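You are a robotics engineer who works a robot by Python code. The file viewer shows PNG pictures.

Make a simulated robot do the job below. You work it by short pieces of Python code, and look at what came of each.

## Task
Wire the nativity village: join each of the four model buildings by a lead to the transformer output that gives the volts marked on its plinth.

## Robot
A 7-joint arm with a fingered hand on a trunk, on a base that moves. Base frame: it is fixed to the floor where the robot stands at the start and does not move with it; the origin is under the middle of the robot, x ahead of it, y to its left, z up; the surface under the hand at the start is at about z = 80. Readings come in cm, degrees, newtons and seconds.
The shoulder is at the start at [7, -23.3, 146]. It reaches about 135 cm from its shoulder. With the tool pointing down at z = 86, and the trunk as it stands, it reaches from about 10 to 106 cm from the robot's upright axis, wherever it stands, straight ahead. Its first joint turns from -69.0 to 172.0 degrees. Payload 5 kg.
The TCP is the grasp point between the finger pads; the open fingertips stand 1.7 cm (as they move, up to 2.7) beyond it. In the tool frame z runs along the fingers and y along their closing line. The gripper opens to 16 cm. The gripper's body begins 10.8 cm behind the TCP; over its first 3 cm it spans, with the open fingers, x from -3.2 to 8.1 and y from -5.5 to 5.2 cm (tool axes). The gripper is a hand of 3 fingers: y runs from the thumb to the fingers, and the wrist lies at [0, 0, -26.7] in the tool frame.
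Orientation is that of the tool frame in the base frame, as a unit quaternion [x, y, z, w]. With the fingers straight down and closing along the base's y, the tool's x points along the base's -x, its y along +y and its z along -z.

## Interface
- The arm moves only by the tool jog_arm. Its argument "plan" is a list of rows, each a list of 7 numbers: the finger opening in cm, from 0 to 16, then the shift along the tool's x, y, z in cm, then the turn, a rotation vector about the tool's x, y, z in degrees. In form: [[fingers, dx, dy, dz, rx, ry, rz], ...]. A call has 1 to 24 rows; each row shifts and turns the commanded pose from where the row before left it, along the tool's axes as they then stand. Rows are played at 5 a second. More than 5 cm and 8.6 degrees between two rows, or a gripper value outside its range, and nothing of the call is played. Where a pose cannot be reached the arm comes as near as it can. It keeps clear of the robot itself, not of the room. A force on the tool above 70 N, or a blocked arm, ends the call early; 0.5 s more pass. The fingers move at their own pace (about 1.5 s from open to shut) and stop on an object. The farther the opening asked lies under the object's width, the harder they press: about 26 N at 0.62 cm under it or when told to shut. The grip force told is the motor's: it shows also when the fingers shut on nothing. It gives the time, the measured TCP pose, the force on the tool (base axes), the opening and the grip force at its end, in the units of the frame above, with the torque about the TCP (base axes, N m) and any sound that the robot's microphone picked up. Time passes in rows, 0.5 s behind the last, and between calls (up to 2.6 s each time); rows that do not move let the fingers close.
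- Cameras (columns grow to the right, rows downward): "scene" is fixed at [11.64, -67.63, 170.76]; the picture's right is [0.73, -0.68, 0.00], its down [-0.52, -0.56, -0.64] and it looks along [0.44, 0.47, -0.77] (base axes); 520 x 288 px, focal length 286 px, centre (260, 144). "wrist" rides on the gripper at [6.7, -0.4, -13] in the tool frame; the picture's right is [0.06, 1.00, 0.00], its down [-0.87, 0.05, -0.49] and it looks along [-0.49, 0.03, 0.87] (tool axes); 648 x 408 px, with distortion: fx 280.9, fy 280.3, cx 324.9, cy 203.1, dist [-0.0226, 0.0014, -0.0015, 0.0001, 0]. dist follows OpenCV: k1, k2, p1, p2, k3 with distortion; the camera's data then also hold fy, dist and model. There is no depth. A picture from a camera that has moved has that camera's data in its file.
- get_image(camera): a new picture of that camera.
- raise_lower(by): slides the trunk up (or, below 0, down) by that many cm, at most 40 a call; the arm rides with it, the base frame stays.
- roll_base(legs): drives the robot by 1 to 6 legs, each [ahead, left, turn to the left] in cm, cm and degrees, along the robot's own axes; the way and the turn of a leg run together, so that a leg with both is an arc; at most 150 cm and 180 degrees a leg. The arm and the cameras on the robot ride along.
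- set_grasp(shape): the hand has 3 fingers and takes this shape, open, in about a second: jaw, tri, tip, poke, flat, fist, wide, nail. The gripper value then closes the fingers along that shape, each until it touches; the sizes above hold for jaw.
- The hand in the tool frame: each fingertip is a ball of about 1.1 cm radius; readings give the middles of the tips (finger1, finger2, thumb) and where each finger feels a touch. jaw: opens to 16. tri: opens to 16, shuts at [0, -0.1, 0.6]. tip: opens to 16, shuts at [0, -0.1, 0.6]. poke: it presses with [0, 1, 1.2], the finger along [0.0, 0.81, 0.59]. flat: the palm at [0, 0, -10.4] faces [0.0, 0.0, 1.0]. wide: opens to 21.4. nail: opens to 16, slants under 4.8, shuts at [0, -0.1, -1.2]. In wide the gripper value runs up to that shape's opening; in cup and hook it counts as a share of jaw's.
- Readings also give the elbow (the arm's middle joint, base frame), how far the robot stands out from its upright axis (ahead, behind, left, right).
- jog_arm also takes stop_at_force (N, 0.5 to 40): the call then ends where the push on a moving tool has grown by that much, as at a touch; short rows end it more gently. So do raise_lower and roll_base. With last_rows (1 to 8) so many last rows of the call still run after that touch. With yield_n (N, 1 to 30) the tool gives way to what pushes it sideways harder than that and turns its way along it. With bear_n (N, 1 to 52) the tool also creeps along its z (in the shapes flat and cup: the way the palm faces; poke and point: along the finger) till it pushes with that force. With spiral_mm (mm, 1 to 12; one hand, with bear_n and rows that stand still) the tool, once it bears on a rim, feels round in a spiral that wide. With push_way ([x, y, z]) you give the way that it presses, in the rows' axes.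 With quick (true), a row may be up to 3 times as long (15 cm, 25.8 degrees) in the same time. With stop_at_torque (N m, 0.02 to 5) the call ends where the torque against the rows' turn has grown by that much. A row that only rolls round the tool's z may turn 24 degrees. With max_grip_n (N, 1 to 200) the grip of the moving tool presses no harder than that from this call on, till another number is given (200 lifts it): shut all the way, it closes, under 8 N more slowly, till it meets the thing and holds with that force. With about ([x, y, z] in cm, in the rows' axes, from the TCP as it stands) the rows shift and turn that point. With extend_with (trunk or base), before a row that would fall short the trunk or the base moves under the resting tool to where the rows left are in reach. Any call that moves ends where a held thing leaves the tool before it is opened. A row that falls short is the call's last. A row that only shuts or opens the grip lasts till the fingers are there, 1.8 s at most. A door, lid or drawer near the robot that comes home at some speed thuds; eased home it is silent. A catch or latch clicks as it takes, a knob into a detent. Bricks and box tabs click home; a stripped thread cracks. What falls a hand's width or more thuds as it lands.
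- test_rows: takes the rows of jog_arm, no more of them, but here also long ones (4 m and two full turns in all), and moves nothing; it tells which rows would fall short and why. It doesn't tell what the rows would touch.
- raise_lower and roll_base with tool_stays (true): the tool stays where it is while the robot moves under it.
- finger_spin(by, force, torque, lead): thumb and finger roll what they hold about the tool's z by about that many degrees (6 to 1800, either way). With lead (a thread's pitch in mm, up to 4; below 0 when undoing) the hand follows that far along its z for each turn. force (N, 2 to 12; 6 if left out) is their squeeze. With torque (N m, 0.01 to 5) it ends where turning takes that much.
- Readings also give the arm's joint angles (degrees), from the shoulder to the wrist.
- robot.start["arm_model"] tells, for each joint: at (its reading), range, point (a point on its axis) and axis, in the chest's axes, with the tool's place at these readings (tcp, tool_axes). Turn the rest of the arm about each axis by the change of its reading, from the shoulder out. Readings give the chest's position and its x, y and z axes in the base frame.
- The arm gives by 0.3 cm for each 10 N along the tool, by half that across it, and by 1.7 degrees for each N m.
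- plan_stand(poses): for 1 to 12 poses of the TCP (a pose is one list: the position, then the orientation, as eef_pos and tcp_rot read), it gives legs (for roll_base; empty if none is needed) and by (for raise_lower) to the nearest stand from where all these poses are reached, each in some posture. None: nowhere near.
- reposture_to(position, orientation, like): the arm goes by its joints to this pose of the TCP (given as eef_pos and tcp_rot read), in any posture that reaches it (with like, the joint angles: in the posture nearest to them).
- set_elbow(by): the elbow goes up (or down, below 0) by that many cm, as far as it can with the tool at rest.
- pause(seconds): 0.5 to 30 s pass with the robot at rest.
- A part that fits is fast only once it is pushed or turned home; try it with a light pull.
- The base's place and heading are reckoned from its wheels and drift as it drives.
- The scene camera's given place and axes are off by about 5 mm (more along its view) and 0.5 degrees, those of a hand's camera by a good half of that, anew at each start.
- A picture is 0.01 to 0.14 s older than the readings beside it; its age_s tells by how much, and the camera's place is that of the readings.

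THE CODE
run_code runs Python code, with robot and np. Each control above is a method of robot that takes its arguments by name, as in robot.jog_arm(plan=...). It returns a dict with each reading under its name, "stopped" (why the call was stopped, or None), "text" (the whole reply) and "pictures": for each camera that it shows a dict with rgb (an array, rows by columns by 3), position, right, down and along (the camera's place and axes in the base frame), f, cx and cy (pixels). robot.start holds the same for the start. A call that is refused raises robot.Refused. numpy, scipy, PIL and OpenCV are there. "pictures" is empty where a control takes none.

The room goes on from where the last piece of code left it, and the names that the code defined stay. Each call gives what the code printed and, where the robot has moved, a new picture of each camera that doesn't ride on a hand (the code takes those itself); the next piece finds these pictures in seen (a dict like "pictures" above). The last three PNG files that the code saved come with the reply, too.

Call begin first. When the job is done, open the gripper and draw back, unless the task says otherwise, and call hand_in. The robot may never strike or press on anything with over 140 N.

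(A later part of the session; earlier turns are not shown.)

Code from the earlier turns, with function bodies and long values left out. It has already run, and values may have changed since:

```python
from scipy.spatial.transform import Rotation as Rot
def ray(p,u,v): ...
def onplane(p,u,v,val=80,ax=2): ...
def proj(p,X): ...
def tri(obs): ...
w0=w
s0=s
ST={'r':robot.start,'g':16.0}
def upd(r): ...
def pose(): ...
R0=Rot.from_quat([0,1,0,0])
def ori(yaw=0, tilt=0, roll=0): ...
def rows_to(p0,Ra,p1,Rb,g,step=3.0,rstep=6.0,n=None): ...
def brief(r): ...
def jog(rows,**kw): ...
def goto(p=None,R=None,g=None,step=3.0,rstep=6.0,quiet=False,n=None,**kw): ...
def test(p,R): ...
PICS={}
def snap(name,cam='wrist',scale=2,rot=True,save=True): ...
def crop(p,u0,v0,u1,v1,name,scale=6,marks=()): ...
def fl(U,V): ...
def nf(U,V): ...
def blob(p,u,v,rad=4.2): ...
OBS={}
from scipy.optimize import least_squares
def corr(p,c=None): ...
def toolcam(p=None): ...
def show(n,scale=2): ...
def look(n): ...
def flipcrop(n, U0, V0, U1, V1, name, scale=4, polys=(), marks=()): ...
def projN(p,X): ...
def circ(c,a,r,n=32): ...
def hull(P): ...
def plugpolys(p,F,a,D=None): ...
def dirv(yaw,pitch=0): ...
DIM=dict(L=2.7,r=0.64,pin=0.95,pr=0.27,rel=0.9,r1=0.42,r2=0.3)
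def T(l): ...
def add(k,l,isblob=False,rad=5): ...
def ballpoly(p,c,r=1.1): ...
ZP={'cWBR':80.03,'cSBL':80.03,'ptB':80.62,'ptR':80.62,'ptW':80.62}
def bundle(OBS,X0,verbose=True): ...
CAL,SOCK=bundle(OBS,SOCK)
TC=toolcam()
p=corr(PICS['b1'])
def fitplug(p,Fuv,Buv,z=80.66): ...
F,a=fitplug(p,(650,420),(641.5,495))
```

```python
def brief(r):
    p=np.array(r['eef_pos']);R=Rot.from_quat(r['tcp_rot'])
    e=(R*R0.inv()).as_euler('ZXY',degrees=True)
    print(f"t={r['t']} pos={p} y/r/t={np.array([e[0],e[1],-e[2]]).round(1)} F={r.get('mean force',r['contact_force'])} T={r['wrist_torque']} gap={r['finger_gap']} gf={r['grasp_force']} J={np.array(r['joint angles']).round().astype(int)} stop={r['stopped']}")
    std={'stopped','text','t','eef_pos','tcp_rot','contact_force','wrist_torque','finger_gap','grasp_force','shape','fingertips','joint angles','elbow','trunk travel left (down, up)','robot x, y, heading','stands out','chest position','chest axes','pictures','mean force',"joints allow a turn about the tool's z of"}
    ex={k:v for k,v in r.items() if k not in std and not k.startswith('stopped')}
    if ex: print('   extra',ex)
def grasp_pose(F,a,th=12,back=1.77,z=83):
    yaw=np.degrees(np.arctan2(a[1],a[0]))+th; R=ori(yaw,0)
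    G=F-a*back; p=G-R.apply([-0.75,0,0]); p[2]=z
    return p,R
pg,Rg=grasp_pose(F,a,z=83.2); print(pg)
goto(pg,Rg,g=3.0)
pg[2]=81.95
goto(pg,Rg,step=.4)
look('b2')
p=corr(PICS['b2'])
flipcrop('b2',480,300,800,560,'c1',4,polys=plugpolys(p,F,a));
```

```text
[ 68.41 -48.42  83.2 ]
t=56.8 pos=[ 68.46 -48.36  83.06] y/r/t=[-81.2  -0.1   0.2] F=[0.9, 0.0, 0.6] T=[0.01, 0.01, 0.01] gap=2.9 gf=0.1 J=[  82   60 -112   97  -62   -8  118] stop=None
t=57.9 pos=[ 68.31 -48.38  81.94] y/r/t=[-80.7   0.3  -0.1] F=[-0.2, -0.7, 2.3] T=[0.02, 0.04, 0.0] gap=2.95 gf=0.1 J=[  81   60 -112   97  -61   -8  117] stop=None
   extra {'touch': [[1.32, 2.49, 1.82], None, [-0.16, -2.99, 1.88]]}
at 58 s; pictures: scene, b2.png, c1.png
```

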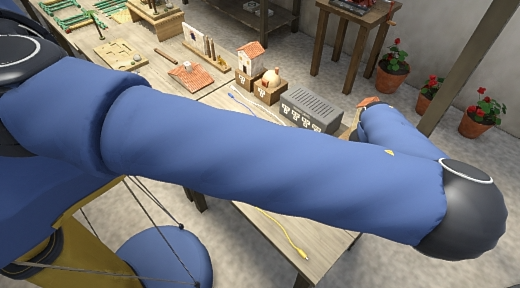

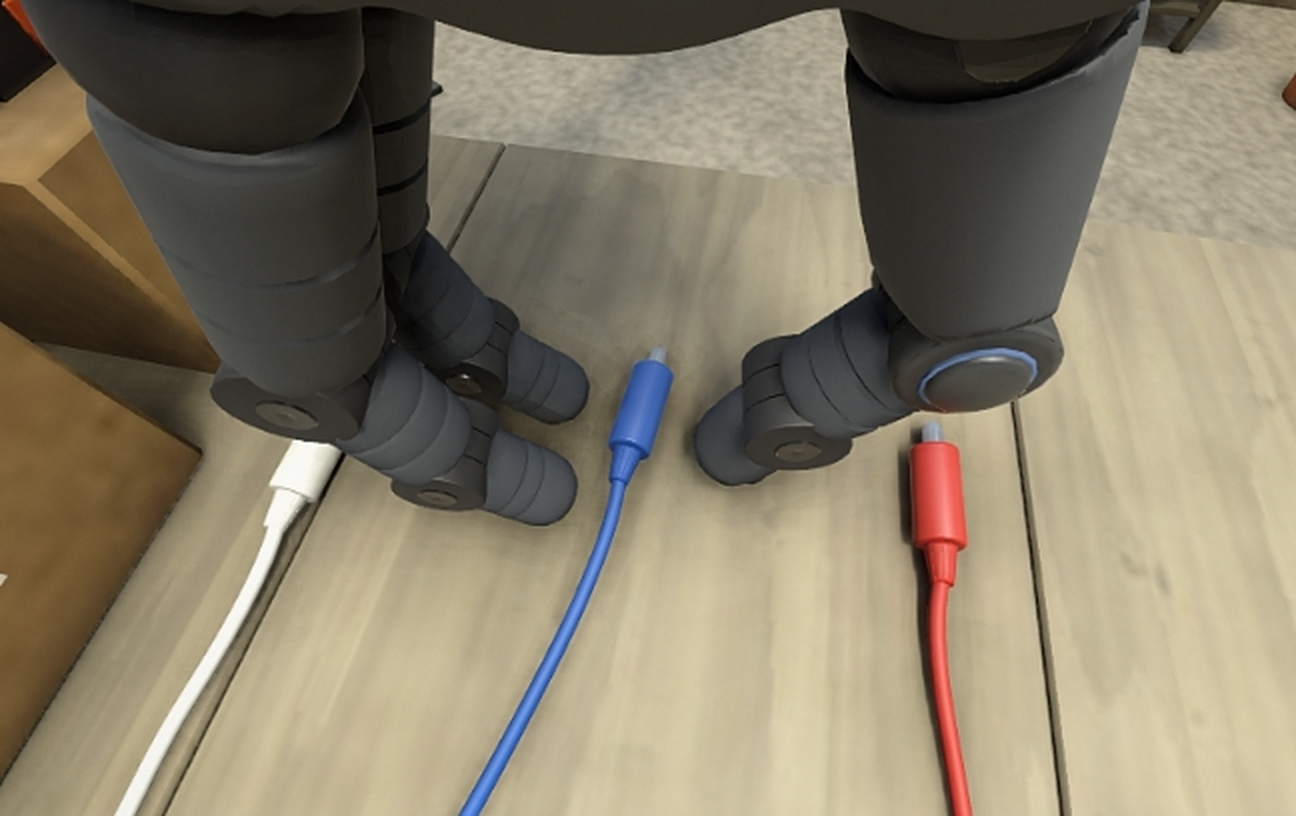

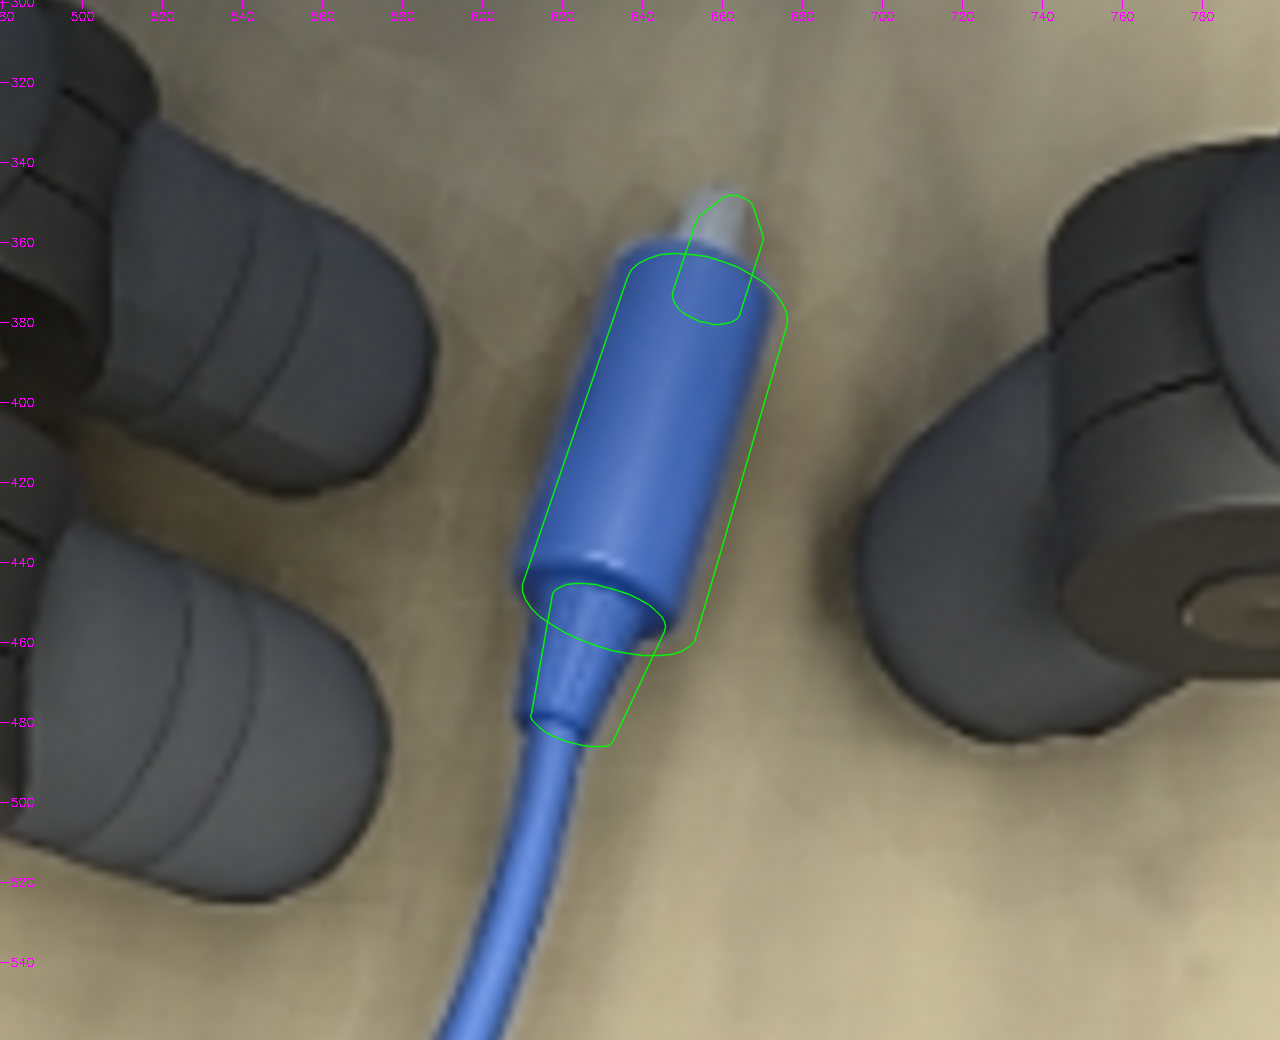

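```python
r=jog([[2.2,0,0,0,0,0,0],[1.6,0,0,0,0,0,0],[0,0,0,0,0,0,0],[0,0,0,0,0,0,0]],max_grip_n=12); brief(r); print(r['fingertips'])
look('b3')
flipcrop('b3',480,300,800,560,'c1',4);
```

```text
t=59.8 pos=[ 68.34 -48.4   81.97] y/r/t=[-80.8   0.3  -0.1] F=[-0.19, -0.02, 1.95] T=[0.0, 0.06, -0.01] gap=0.08 gf=5.0 J=[  81   60 -112   97  -61   -8  117] stop=None
   extra {'touch': [[1.03, 0.44, 1.08], [-1.36, 0.45, 1.02], [-0.1, -0.93, 1.27]]}
[[1.47, 1.08, 0.72], [-1.44, 1.37, 0.73], [-0.02, -1.4, 0.55]]
at 60 s; pictures: scene, b3.png, c1.png
```

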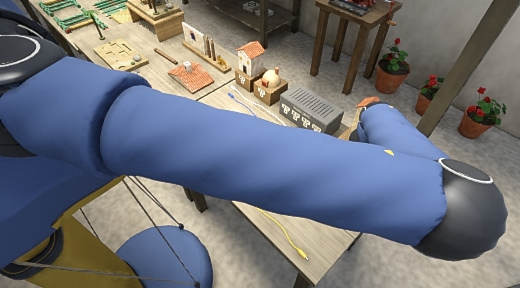

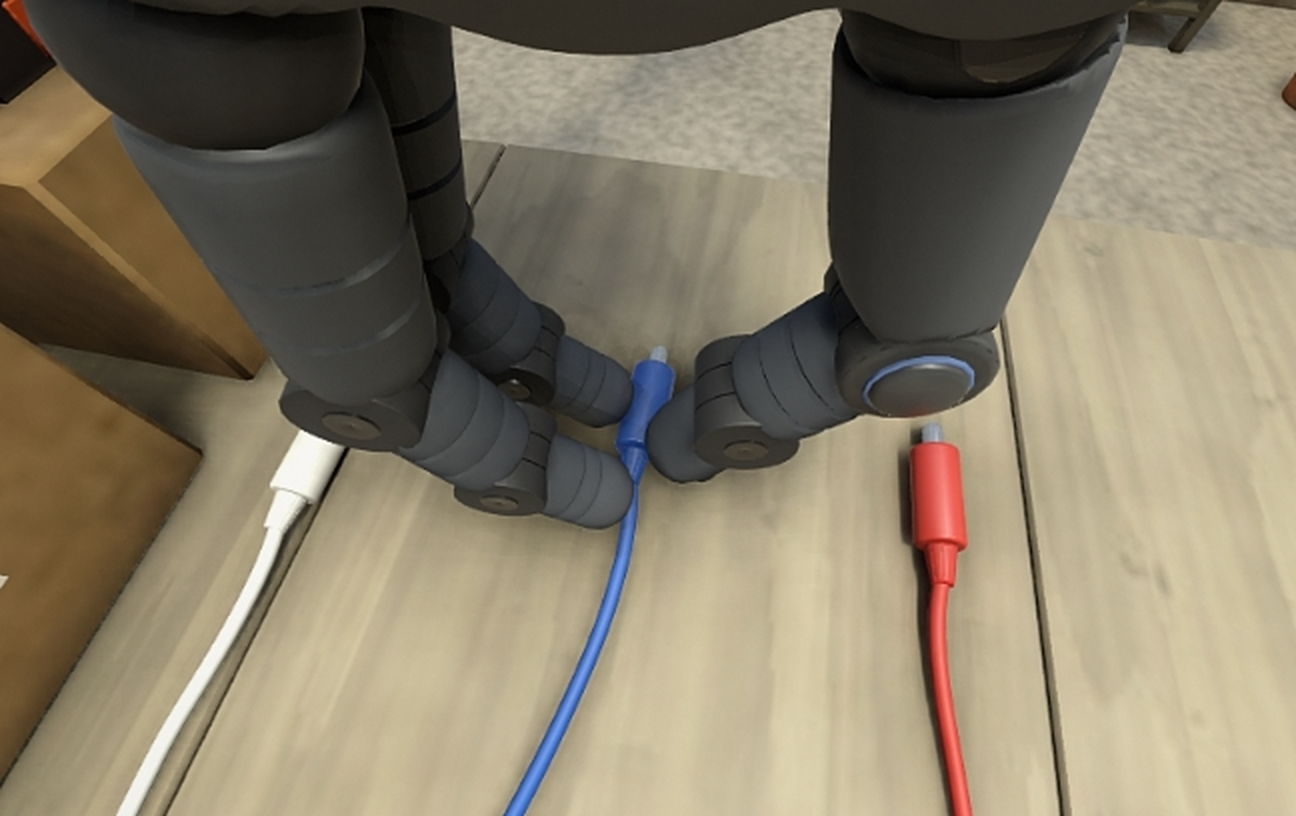

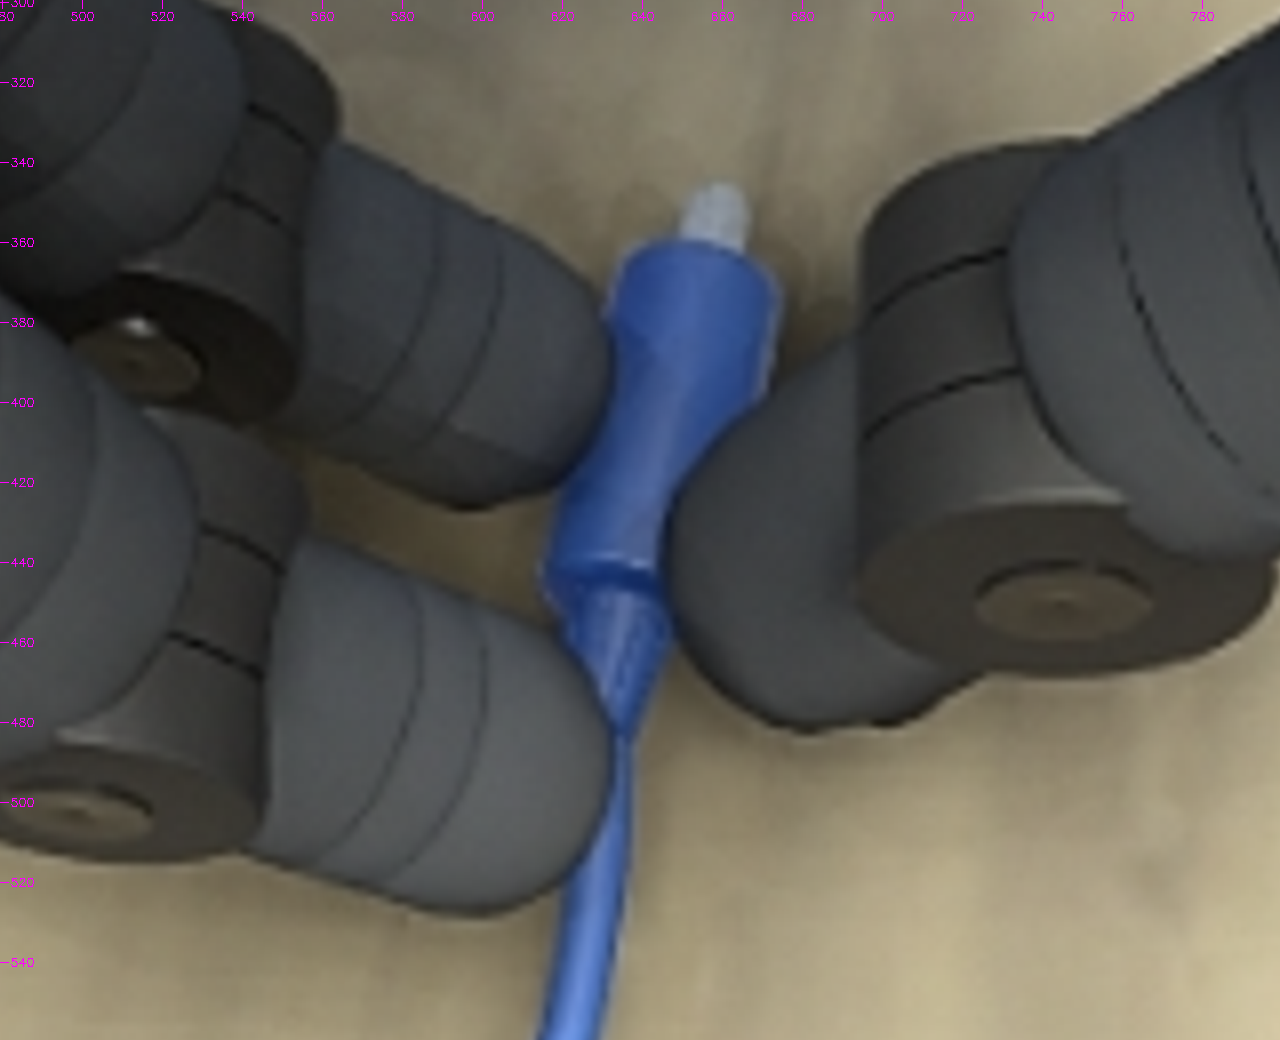

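```python
r=jog([[0,0,0,0,0,0,0]]*4); brief(r); print(r['fingertips'])
r=jog([[0,0,0,-.4,0,0,0]]*3+[[0,0,0,0,0,0,0]]*3); brief(r); print(r['fingertips'])
look('b4')
flipcrop('b4',480,300,800,560,'c1',4);
```

```text
t=60.7 pos=[ 68.33 -48.39  81.96] y/r/t=[-80.7   0.3  -0.1] F=[-0.54, 0.21, 3.05] T=[-0.02, 0.01, 0.0] gap=0.09 gf=5.4 J=[  81   60 -112   97  -61   -8  117] stop=None
   extra {'touch': [[1.01, 0.46, 1.15], [-1.4, 0.55, 1.04], [-0.15, -0.7, 1.16]]}
[[1.47, 1.08, 0.72], [-1.44, 1.37, 0.73], [-0.03, -1.31, 0.56]]
t=62.4 pos=[ 68.28 -48.38  82.9 ] y/r/t=[-80.7   0.3  -0.1] F=[-0.01, 0.16, -0.13] T=[0.02, 0.0, -0.02] gap=0.02 gf=12.0 J=[  81   60 -111   97  -61   -8  117] stop=None
[[1.45, 0.53, 0.48], [-1.45, 0.59, 0.54], [-0.05, -0.56, 0.34]]
at 62 s; pictures: scene, b4.png, c1.png
```

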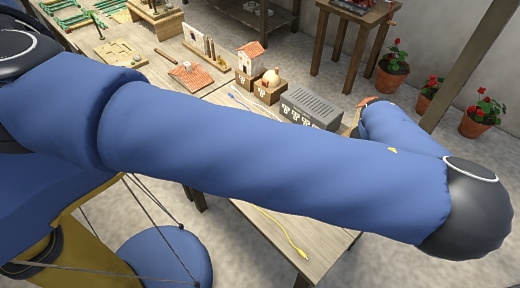

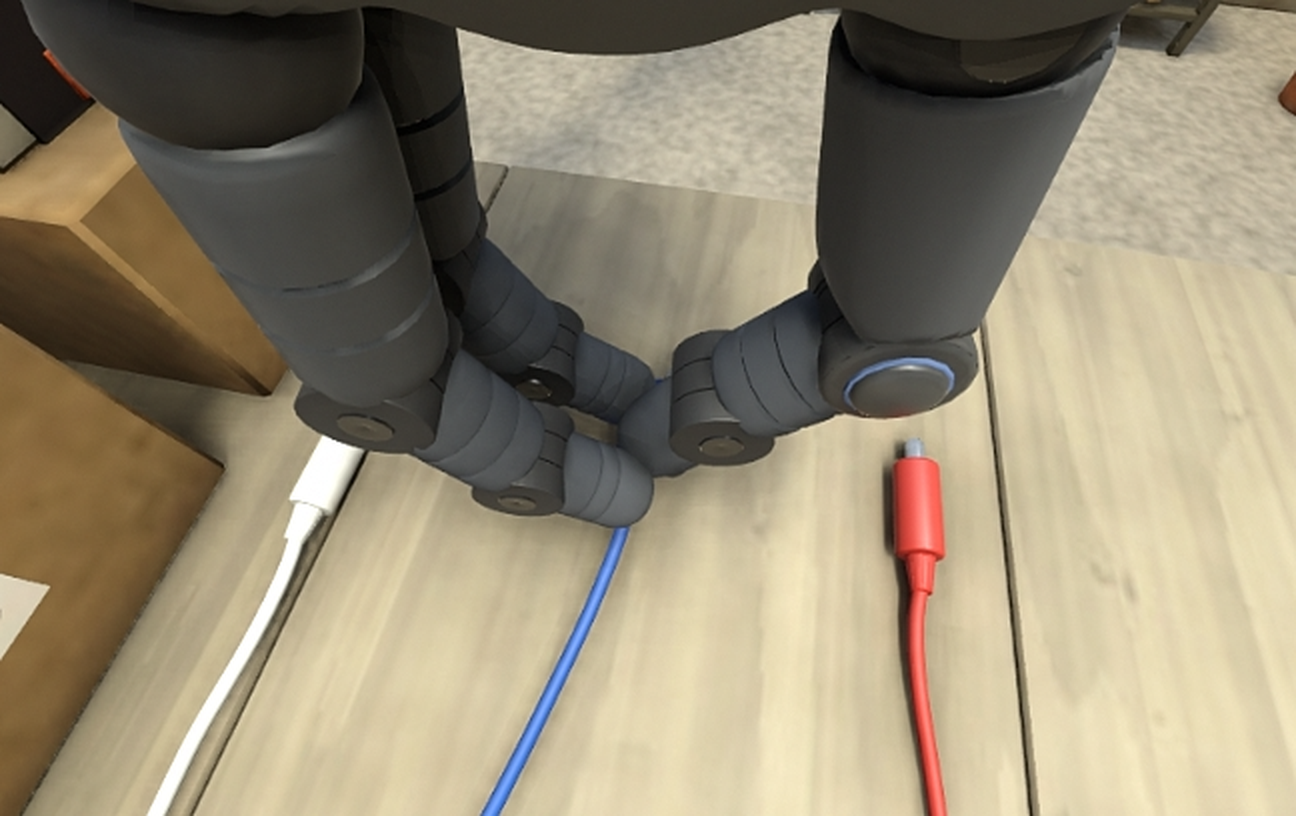

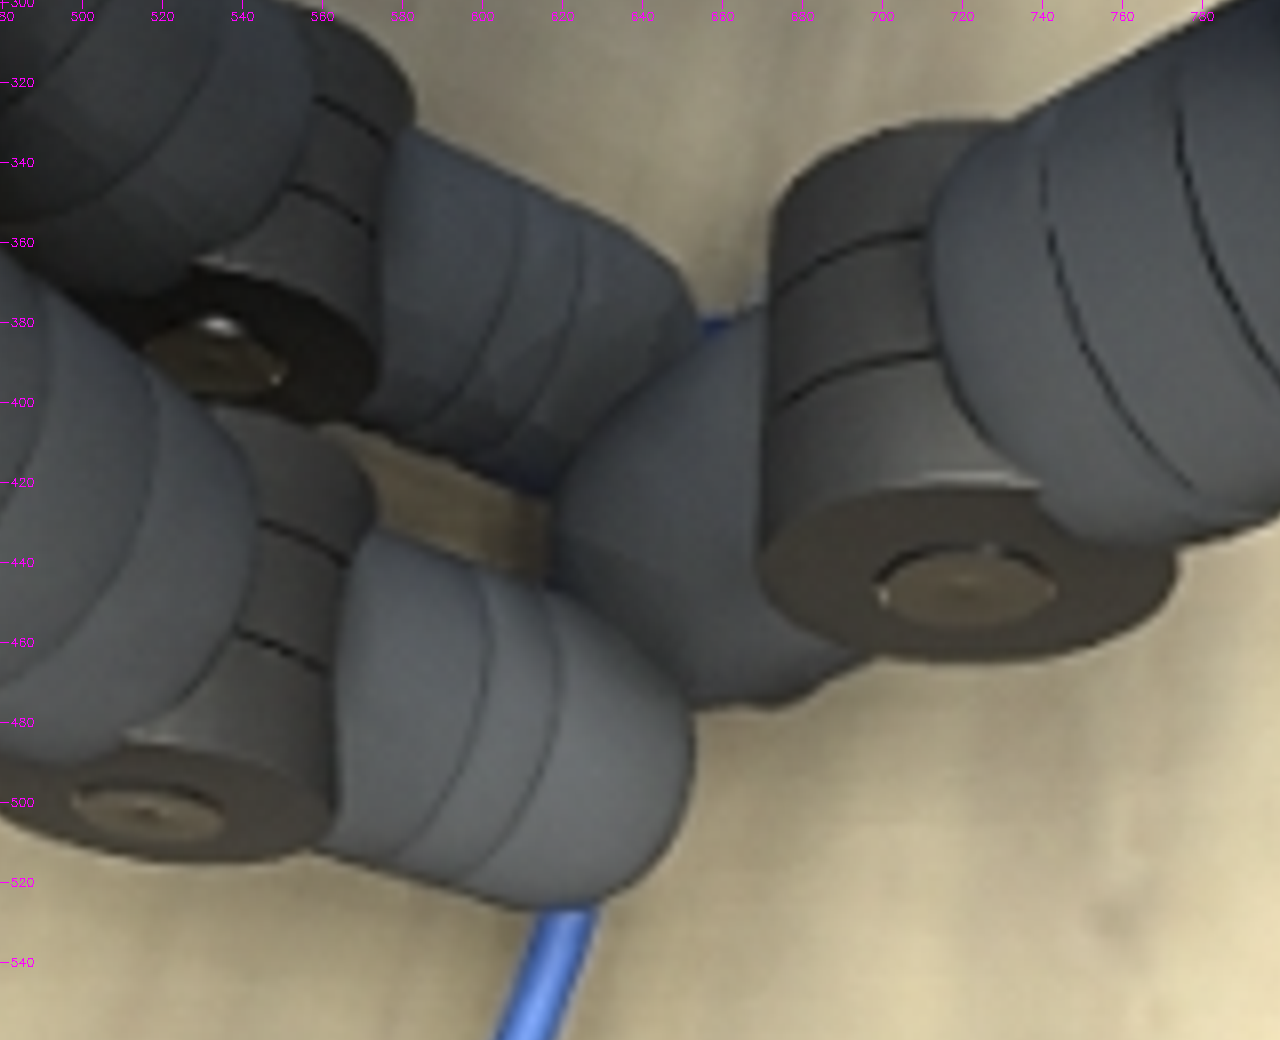

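```python
p0,Rc=pose()
goto(p0+[0,0,4.5],Rc,g=3,quiet=True)
r=upd(robot.set_grasp(shape='nail')); ST['g']=16
r=jog([[2.8,0,0,0,0,0,0]]*2); brief(r); print(r['fingertips'])
goto([68.3,-48.4,82.0],Rc)
look('b5')
flipcrop('b5',480,300,800,560,'c1',4);
```

```text
t=67.6 pos=[ 68.13 -48.43  87.56] y/r/t=[-80.7   0.3  -0.1] F=[-0.11, 0.14, 0.04] T=[-0.03, 0.02, -0.04] gap=2.82 gf=0.0 J=[  84   62 -109  100  -66   -8  118] stop=None
[[1.52, 2.43, -1.06], [-1.49, 2.37, -1.07], [0.05, -2.59, -1.27]]
t=68.5 pos=[ 68.34 -48.61  82.06] y/r/t=[-80.7   0.2  -0.1] F=[-0.3, -0.9, 0.0] T=[0.0, -0.01, 0.0] gap=2.87 gf=0.1 J=[  80   60 -111   96  -61   -8  116] stop=None
at 68 s; pictures: scene, b5.png, c1.png
```

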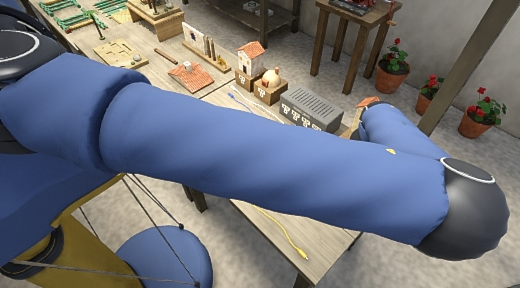

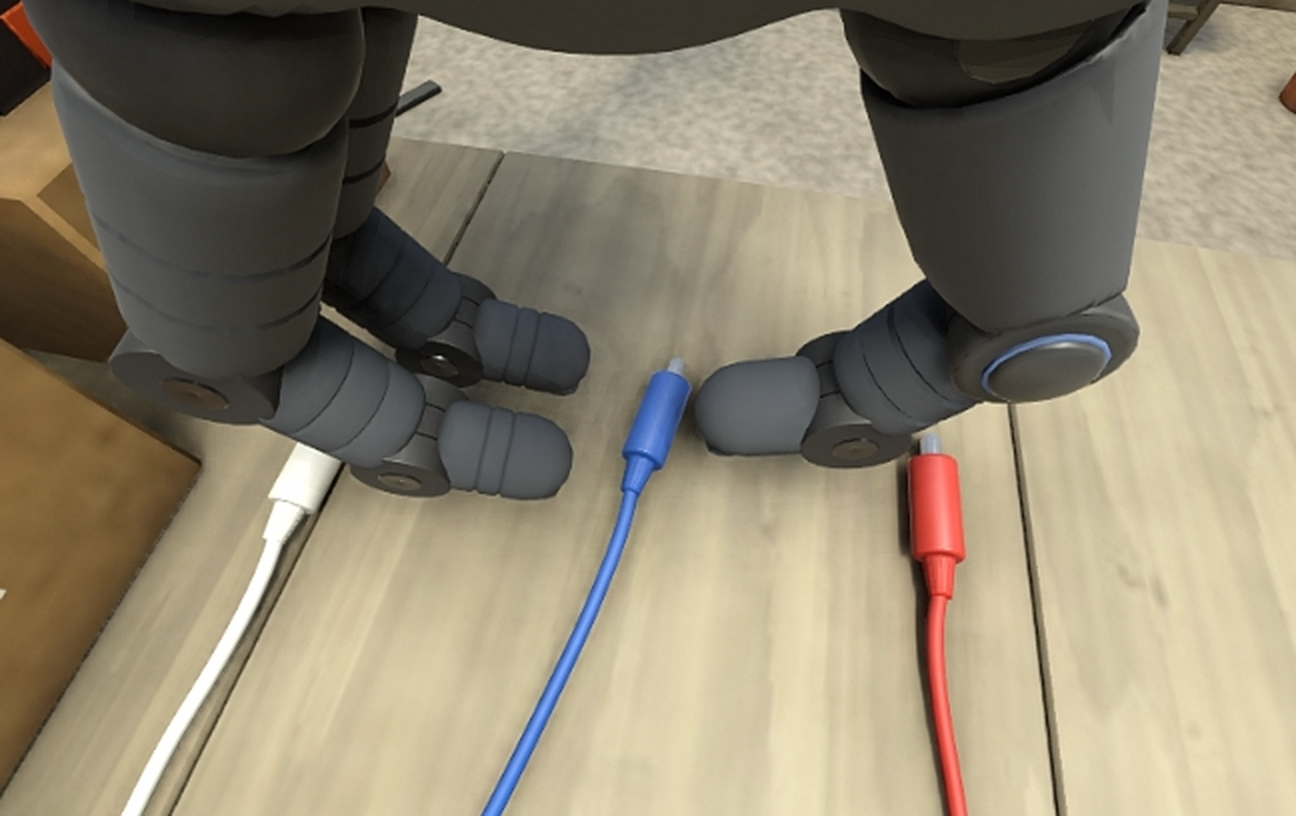

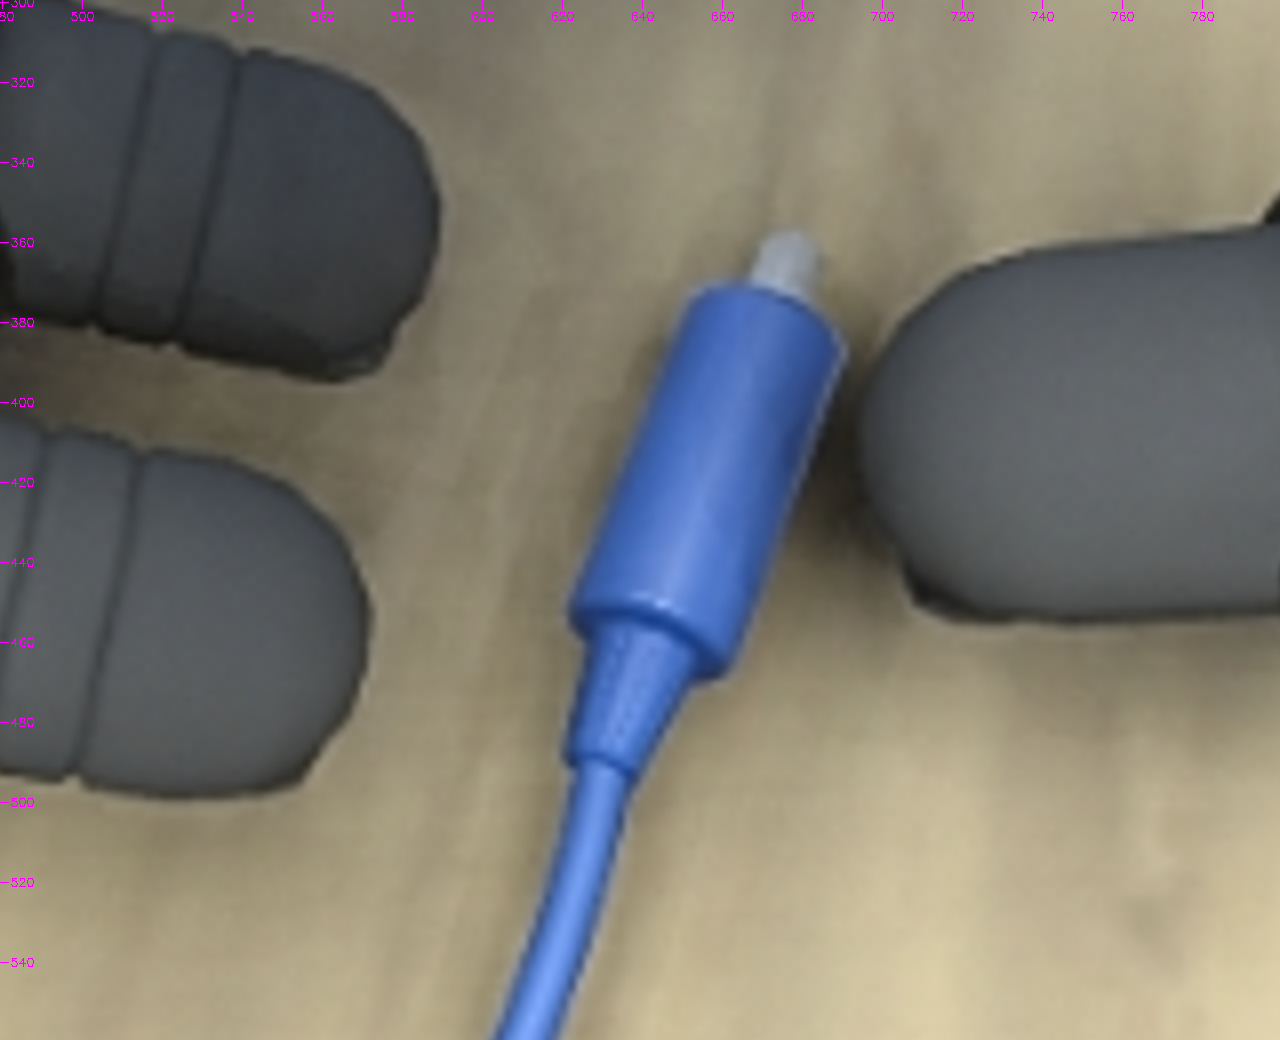

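```python
p=corr(PICS['b5'])
F,a=fitplug(p,(672,382),(641.5,461),80.7)
pg,Rg=grasp_pose(F,a,th=9,back=1.7,z=81.2); print(pg)
goto(pg,Rg,step=.5)
r=jog([[2.8,0,0,.15,0,0,0]]*12,stop_at_force=2.5); brief(r)
look('b6')
flipcrop('b6',480,260,800,520,'c1',4,polys=plugpolys(corr(PICS['b6']),F,a));
```

```text
len 2.82 front [ 67.92 -51.07  80.7 ] yaw -96.8
[ 68.09 -48.64  81.2 ]
t=69.3 pos=[ 67.96 -48.55  81.3 ] y/r/t=[-88.1  -0.2  -0.2] F=[-0.6, -0.2, 0.2] T=[0.02, 0.03, -0.01] gap=2.87 gf=0.0 J=[  79   59 -110   96  -61   -9  123] stop=None
t=71.9 pos=[ 68.06 -48.53  79.82] y/r/t=[-88.1  -0.2  -0.2] F=[-0.4, 0.0, -0.4] T=[0.0, 0.01, -0.02] gap=2.87 gf=0.0 J=[  78   59 -111   95  -60   -9  123] stop=stopped in row 11: the force on the tool changed by as much as was asked; the commanded pose now lies on the row's line, as far along as the tool got
at 72 s; pictures: scene, b6.png, c1.png
```

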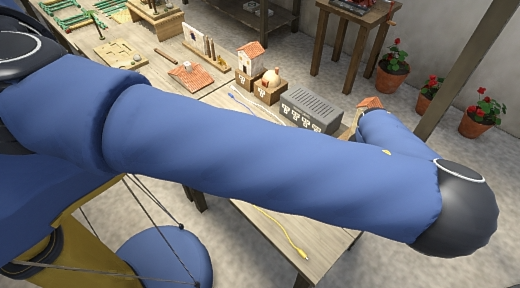

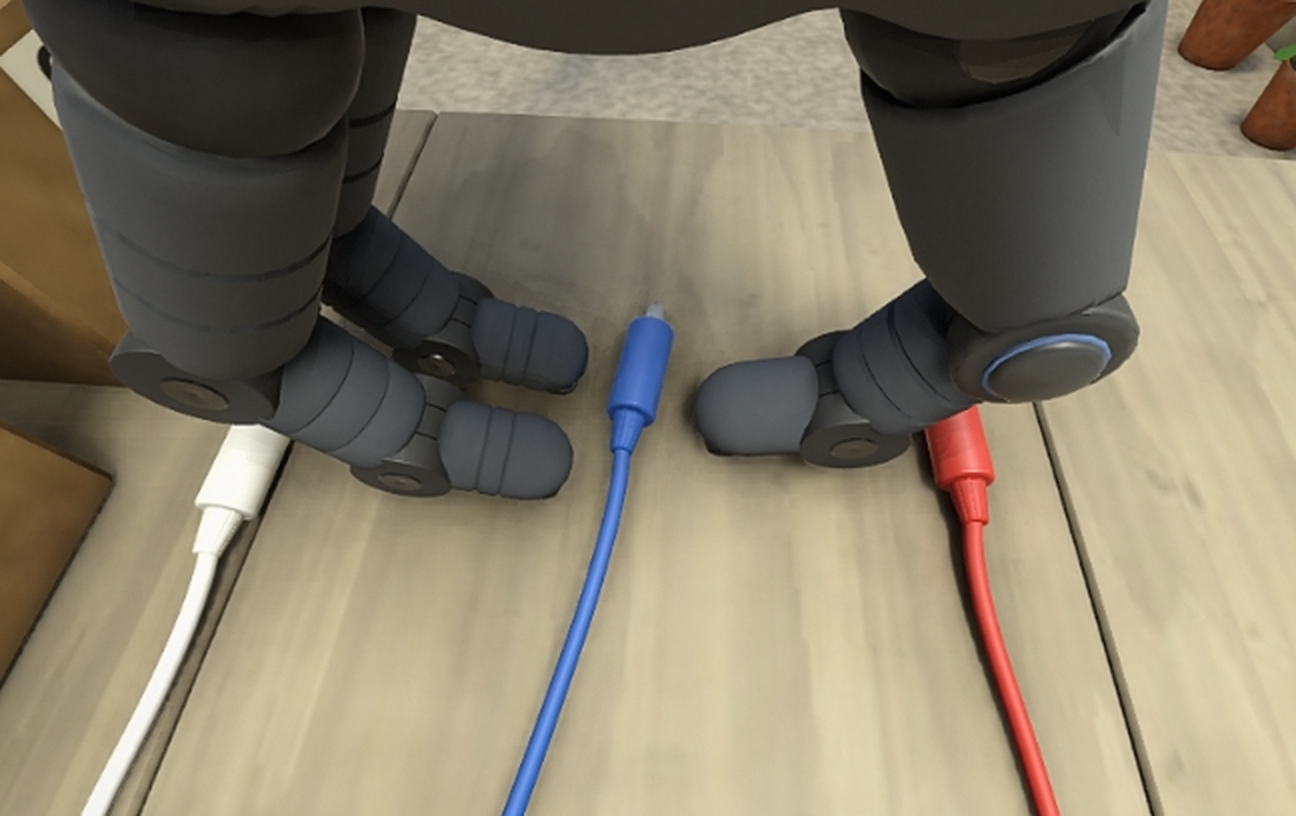

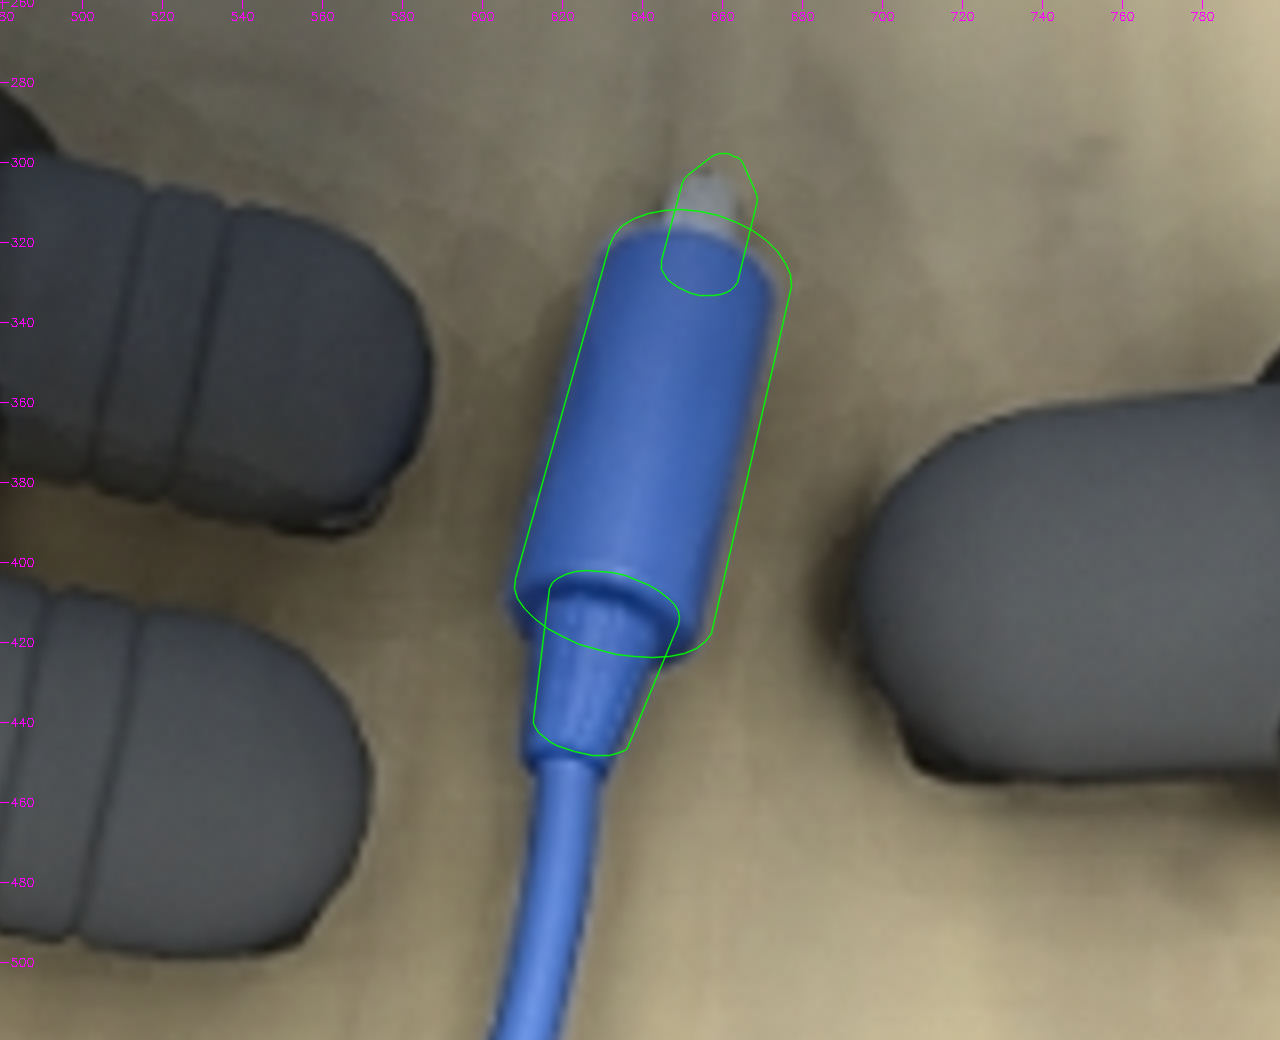

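```python
r=jog([[2.8,0,0,0,0,0,0]]*3,bear_n=3); brief(r)
r=jog([[0,0,0,0,0,0,0]]*8,bear_n=3,max_grip_n=5); brief(r); print(r['fingertips'])
look('b7')
flipcrop('b7',480,260,800,520,'c1',4);
```

```text
t=73.0 pos=[ 68.1  -48.53  79.81] y/r/t=[-88.1  -0.1  -0.1] F=[-0.08, 0.13, 2.8] T=[-0.01, -0.08, 0.0] gap=2.85 gf=0.0 J=[  78   59 -111   95  -59   -9  123] stop=None
   extra {'touch': [[1.44, 1.85, -0.13], [-1.58, 1.95, -0.05], None]}
t=75.0 pos=[ 68.1  -48.51  79.79] y/r/t=[-88.1  -0.2  -0.2] F=[0.11, 0.27, 2.65] T=[-0.06, -0.01, 0.03] gap=0.47 gf=4.7 J=[  78   59 -111   95  -60   -9  123] stop=None
   extra {'touch': [[1.11, 0.47, -0.7], [-1.35, 0.49, -0.82], [-0.06, -0.8, -0.96]]}
[[1.59, 1.01, -1.27], [-1.5, 1.11, -1.19], [-0.05, -1.56, -1.3]]
at 75 s; pictures: scene, b7.png, c1.png
```

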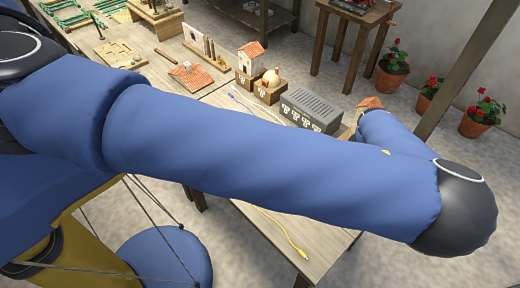

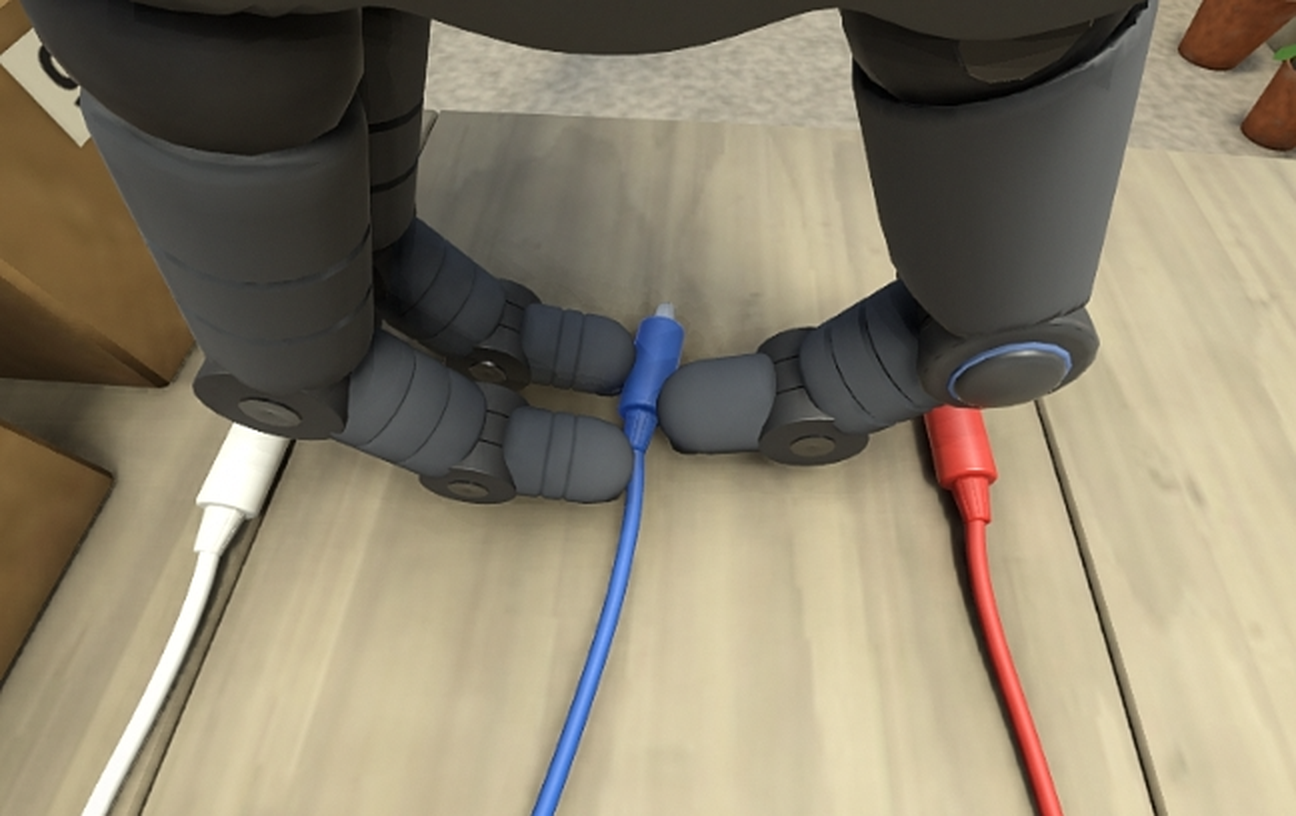

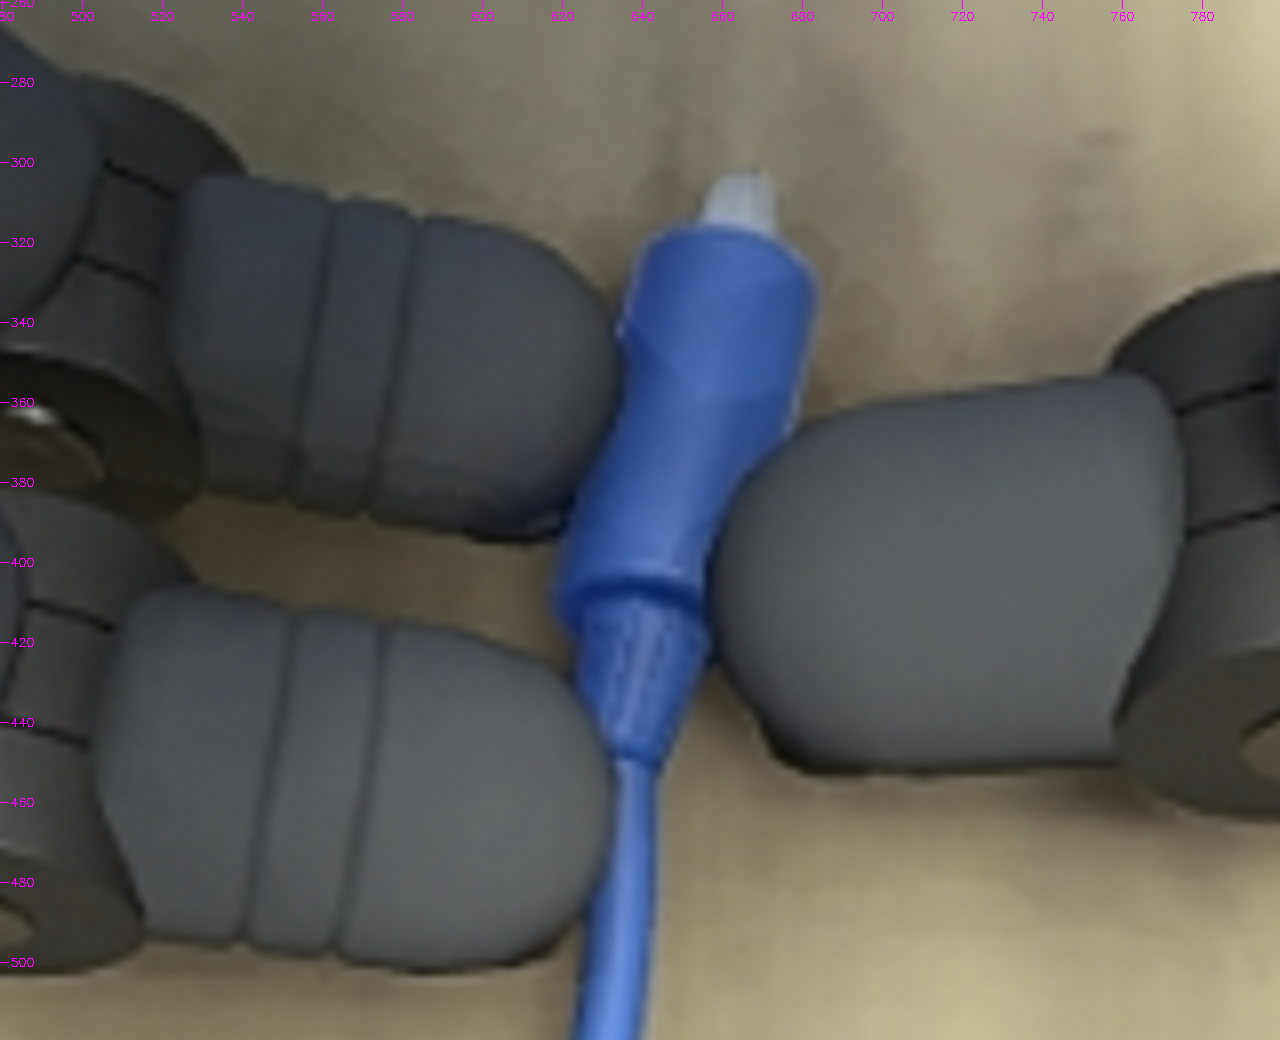

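```python
r=jog([[0,0,0,-.5,0,0,0]]*2+[[0,0,0,0,0,0,0]]*3); brief(r); print(r['fingertips'])
look('b8')
flipcrop('b8',480,260,800,520,'c1',4);
```

```text
t=76.0 pos=[ 68.1  -48.58  80.8 ] y/r/t=[-88.1  -0.2  -0.2] F=[0.2, 0.14, 0.14] T=[0.02, -0.02, -0.03] gap=0.4 gf=5.3 J=[  79   59 -111   96  -60   -9  123] stop=None
   extra {'touch': [[1.01, 0.26, -0.92], [-1.36, 0.31, -0.95], [-0.09, -0.71, -0.99]]}
[[1.59, 1.01, -1.27], [-1.5, 1.11, -1.19], [-0.05, -1.56, -1.3]]
at 76 s; pictures: scene, b8.png, c1.png
```

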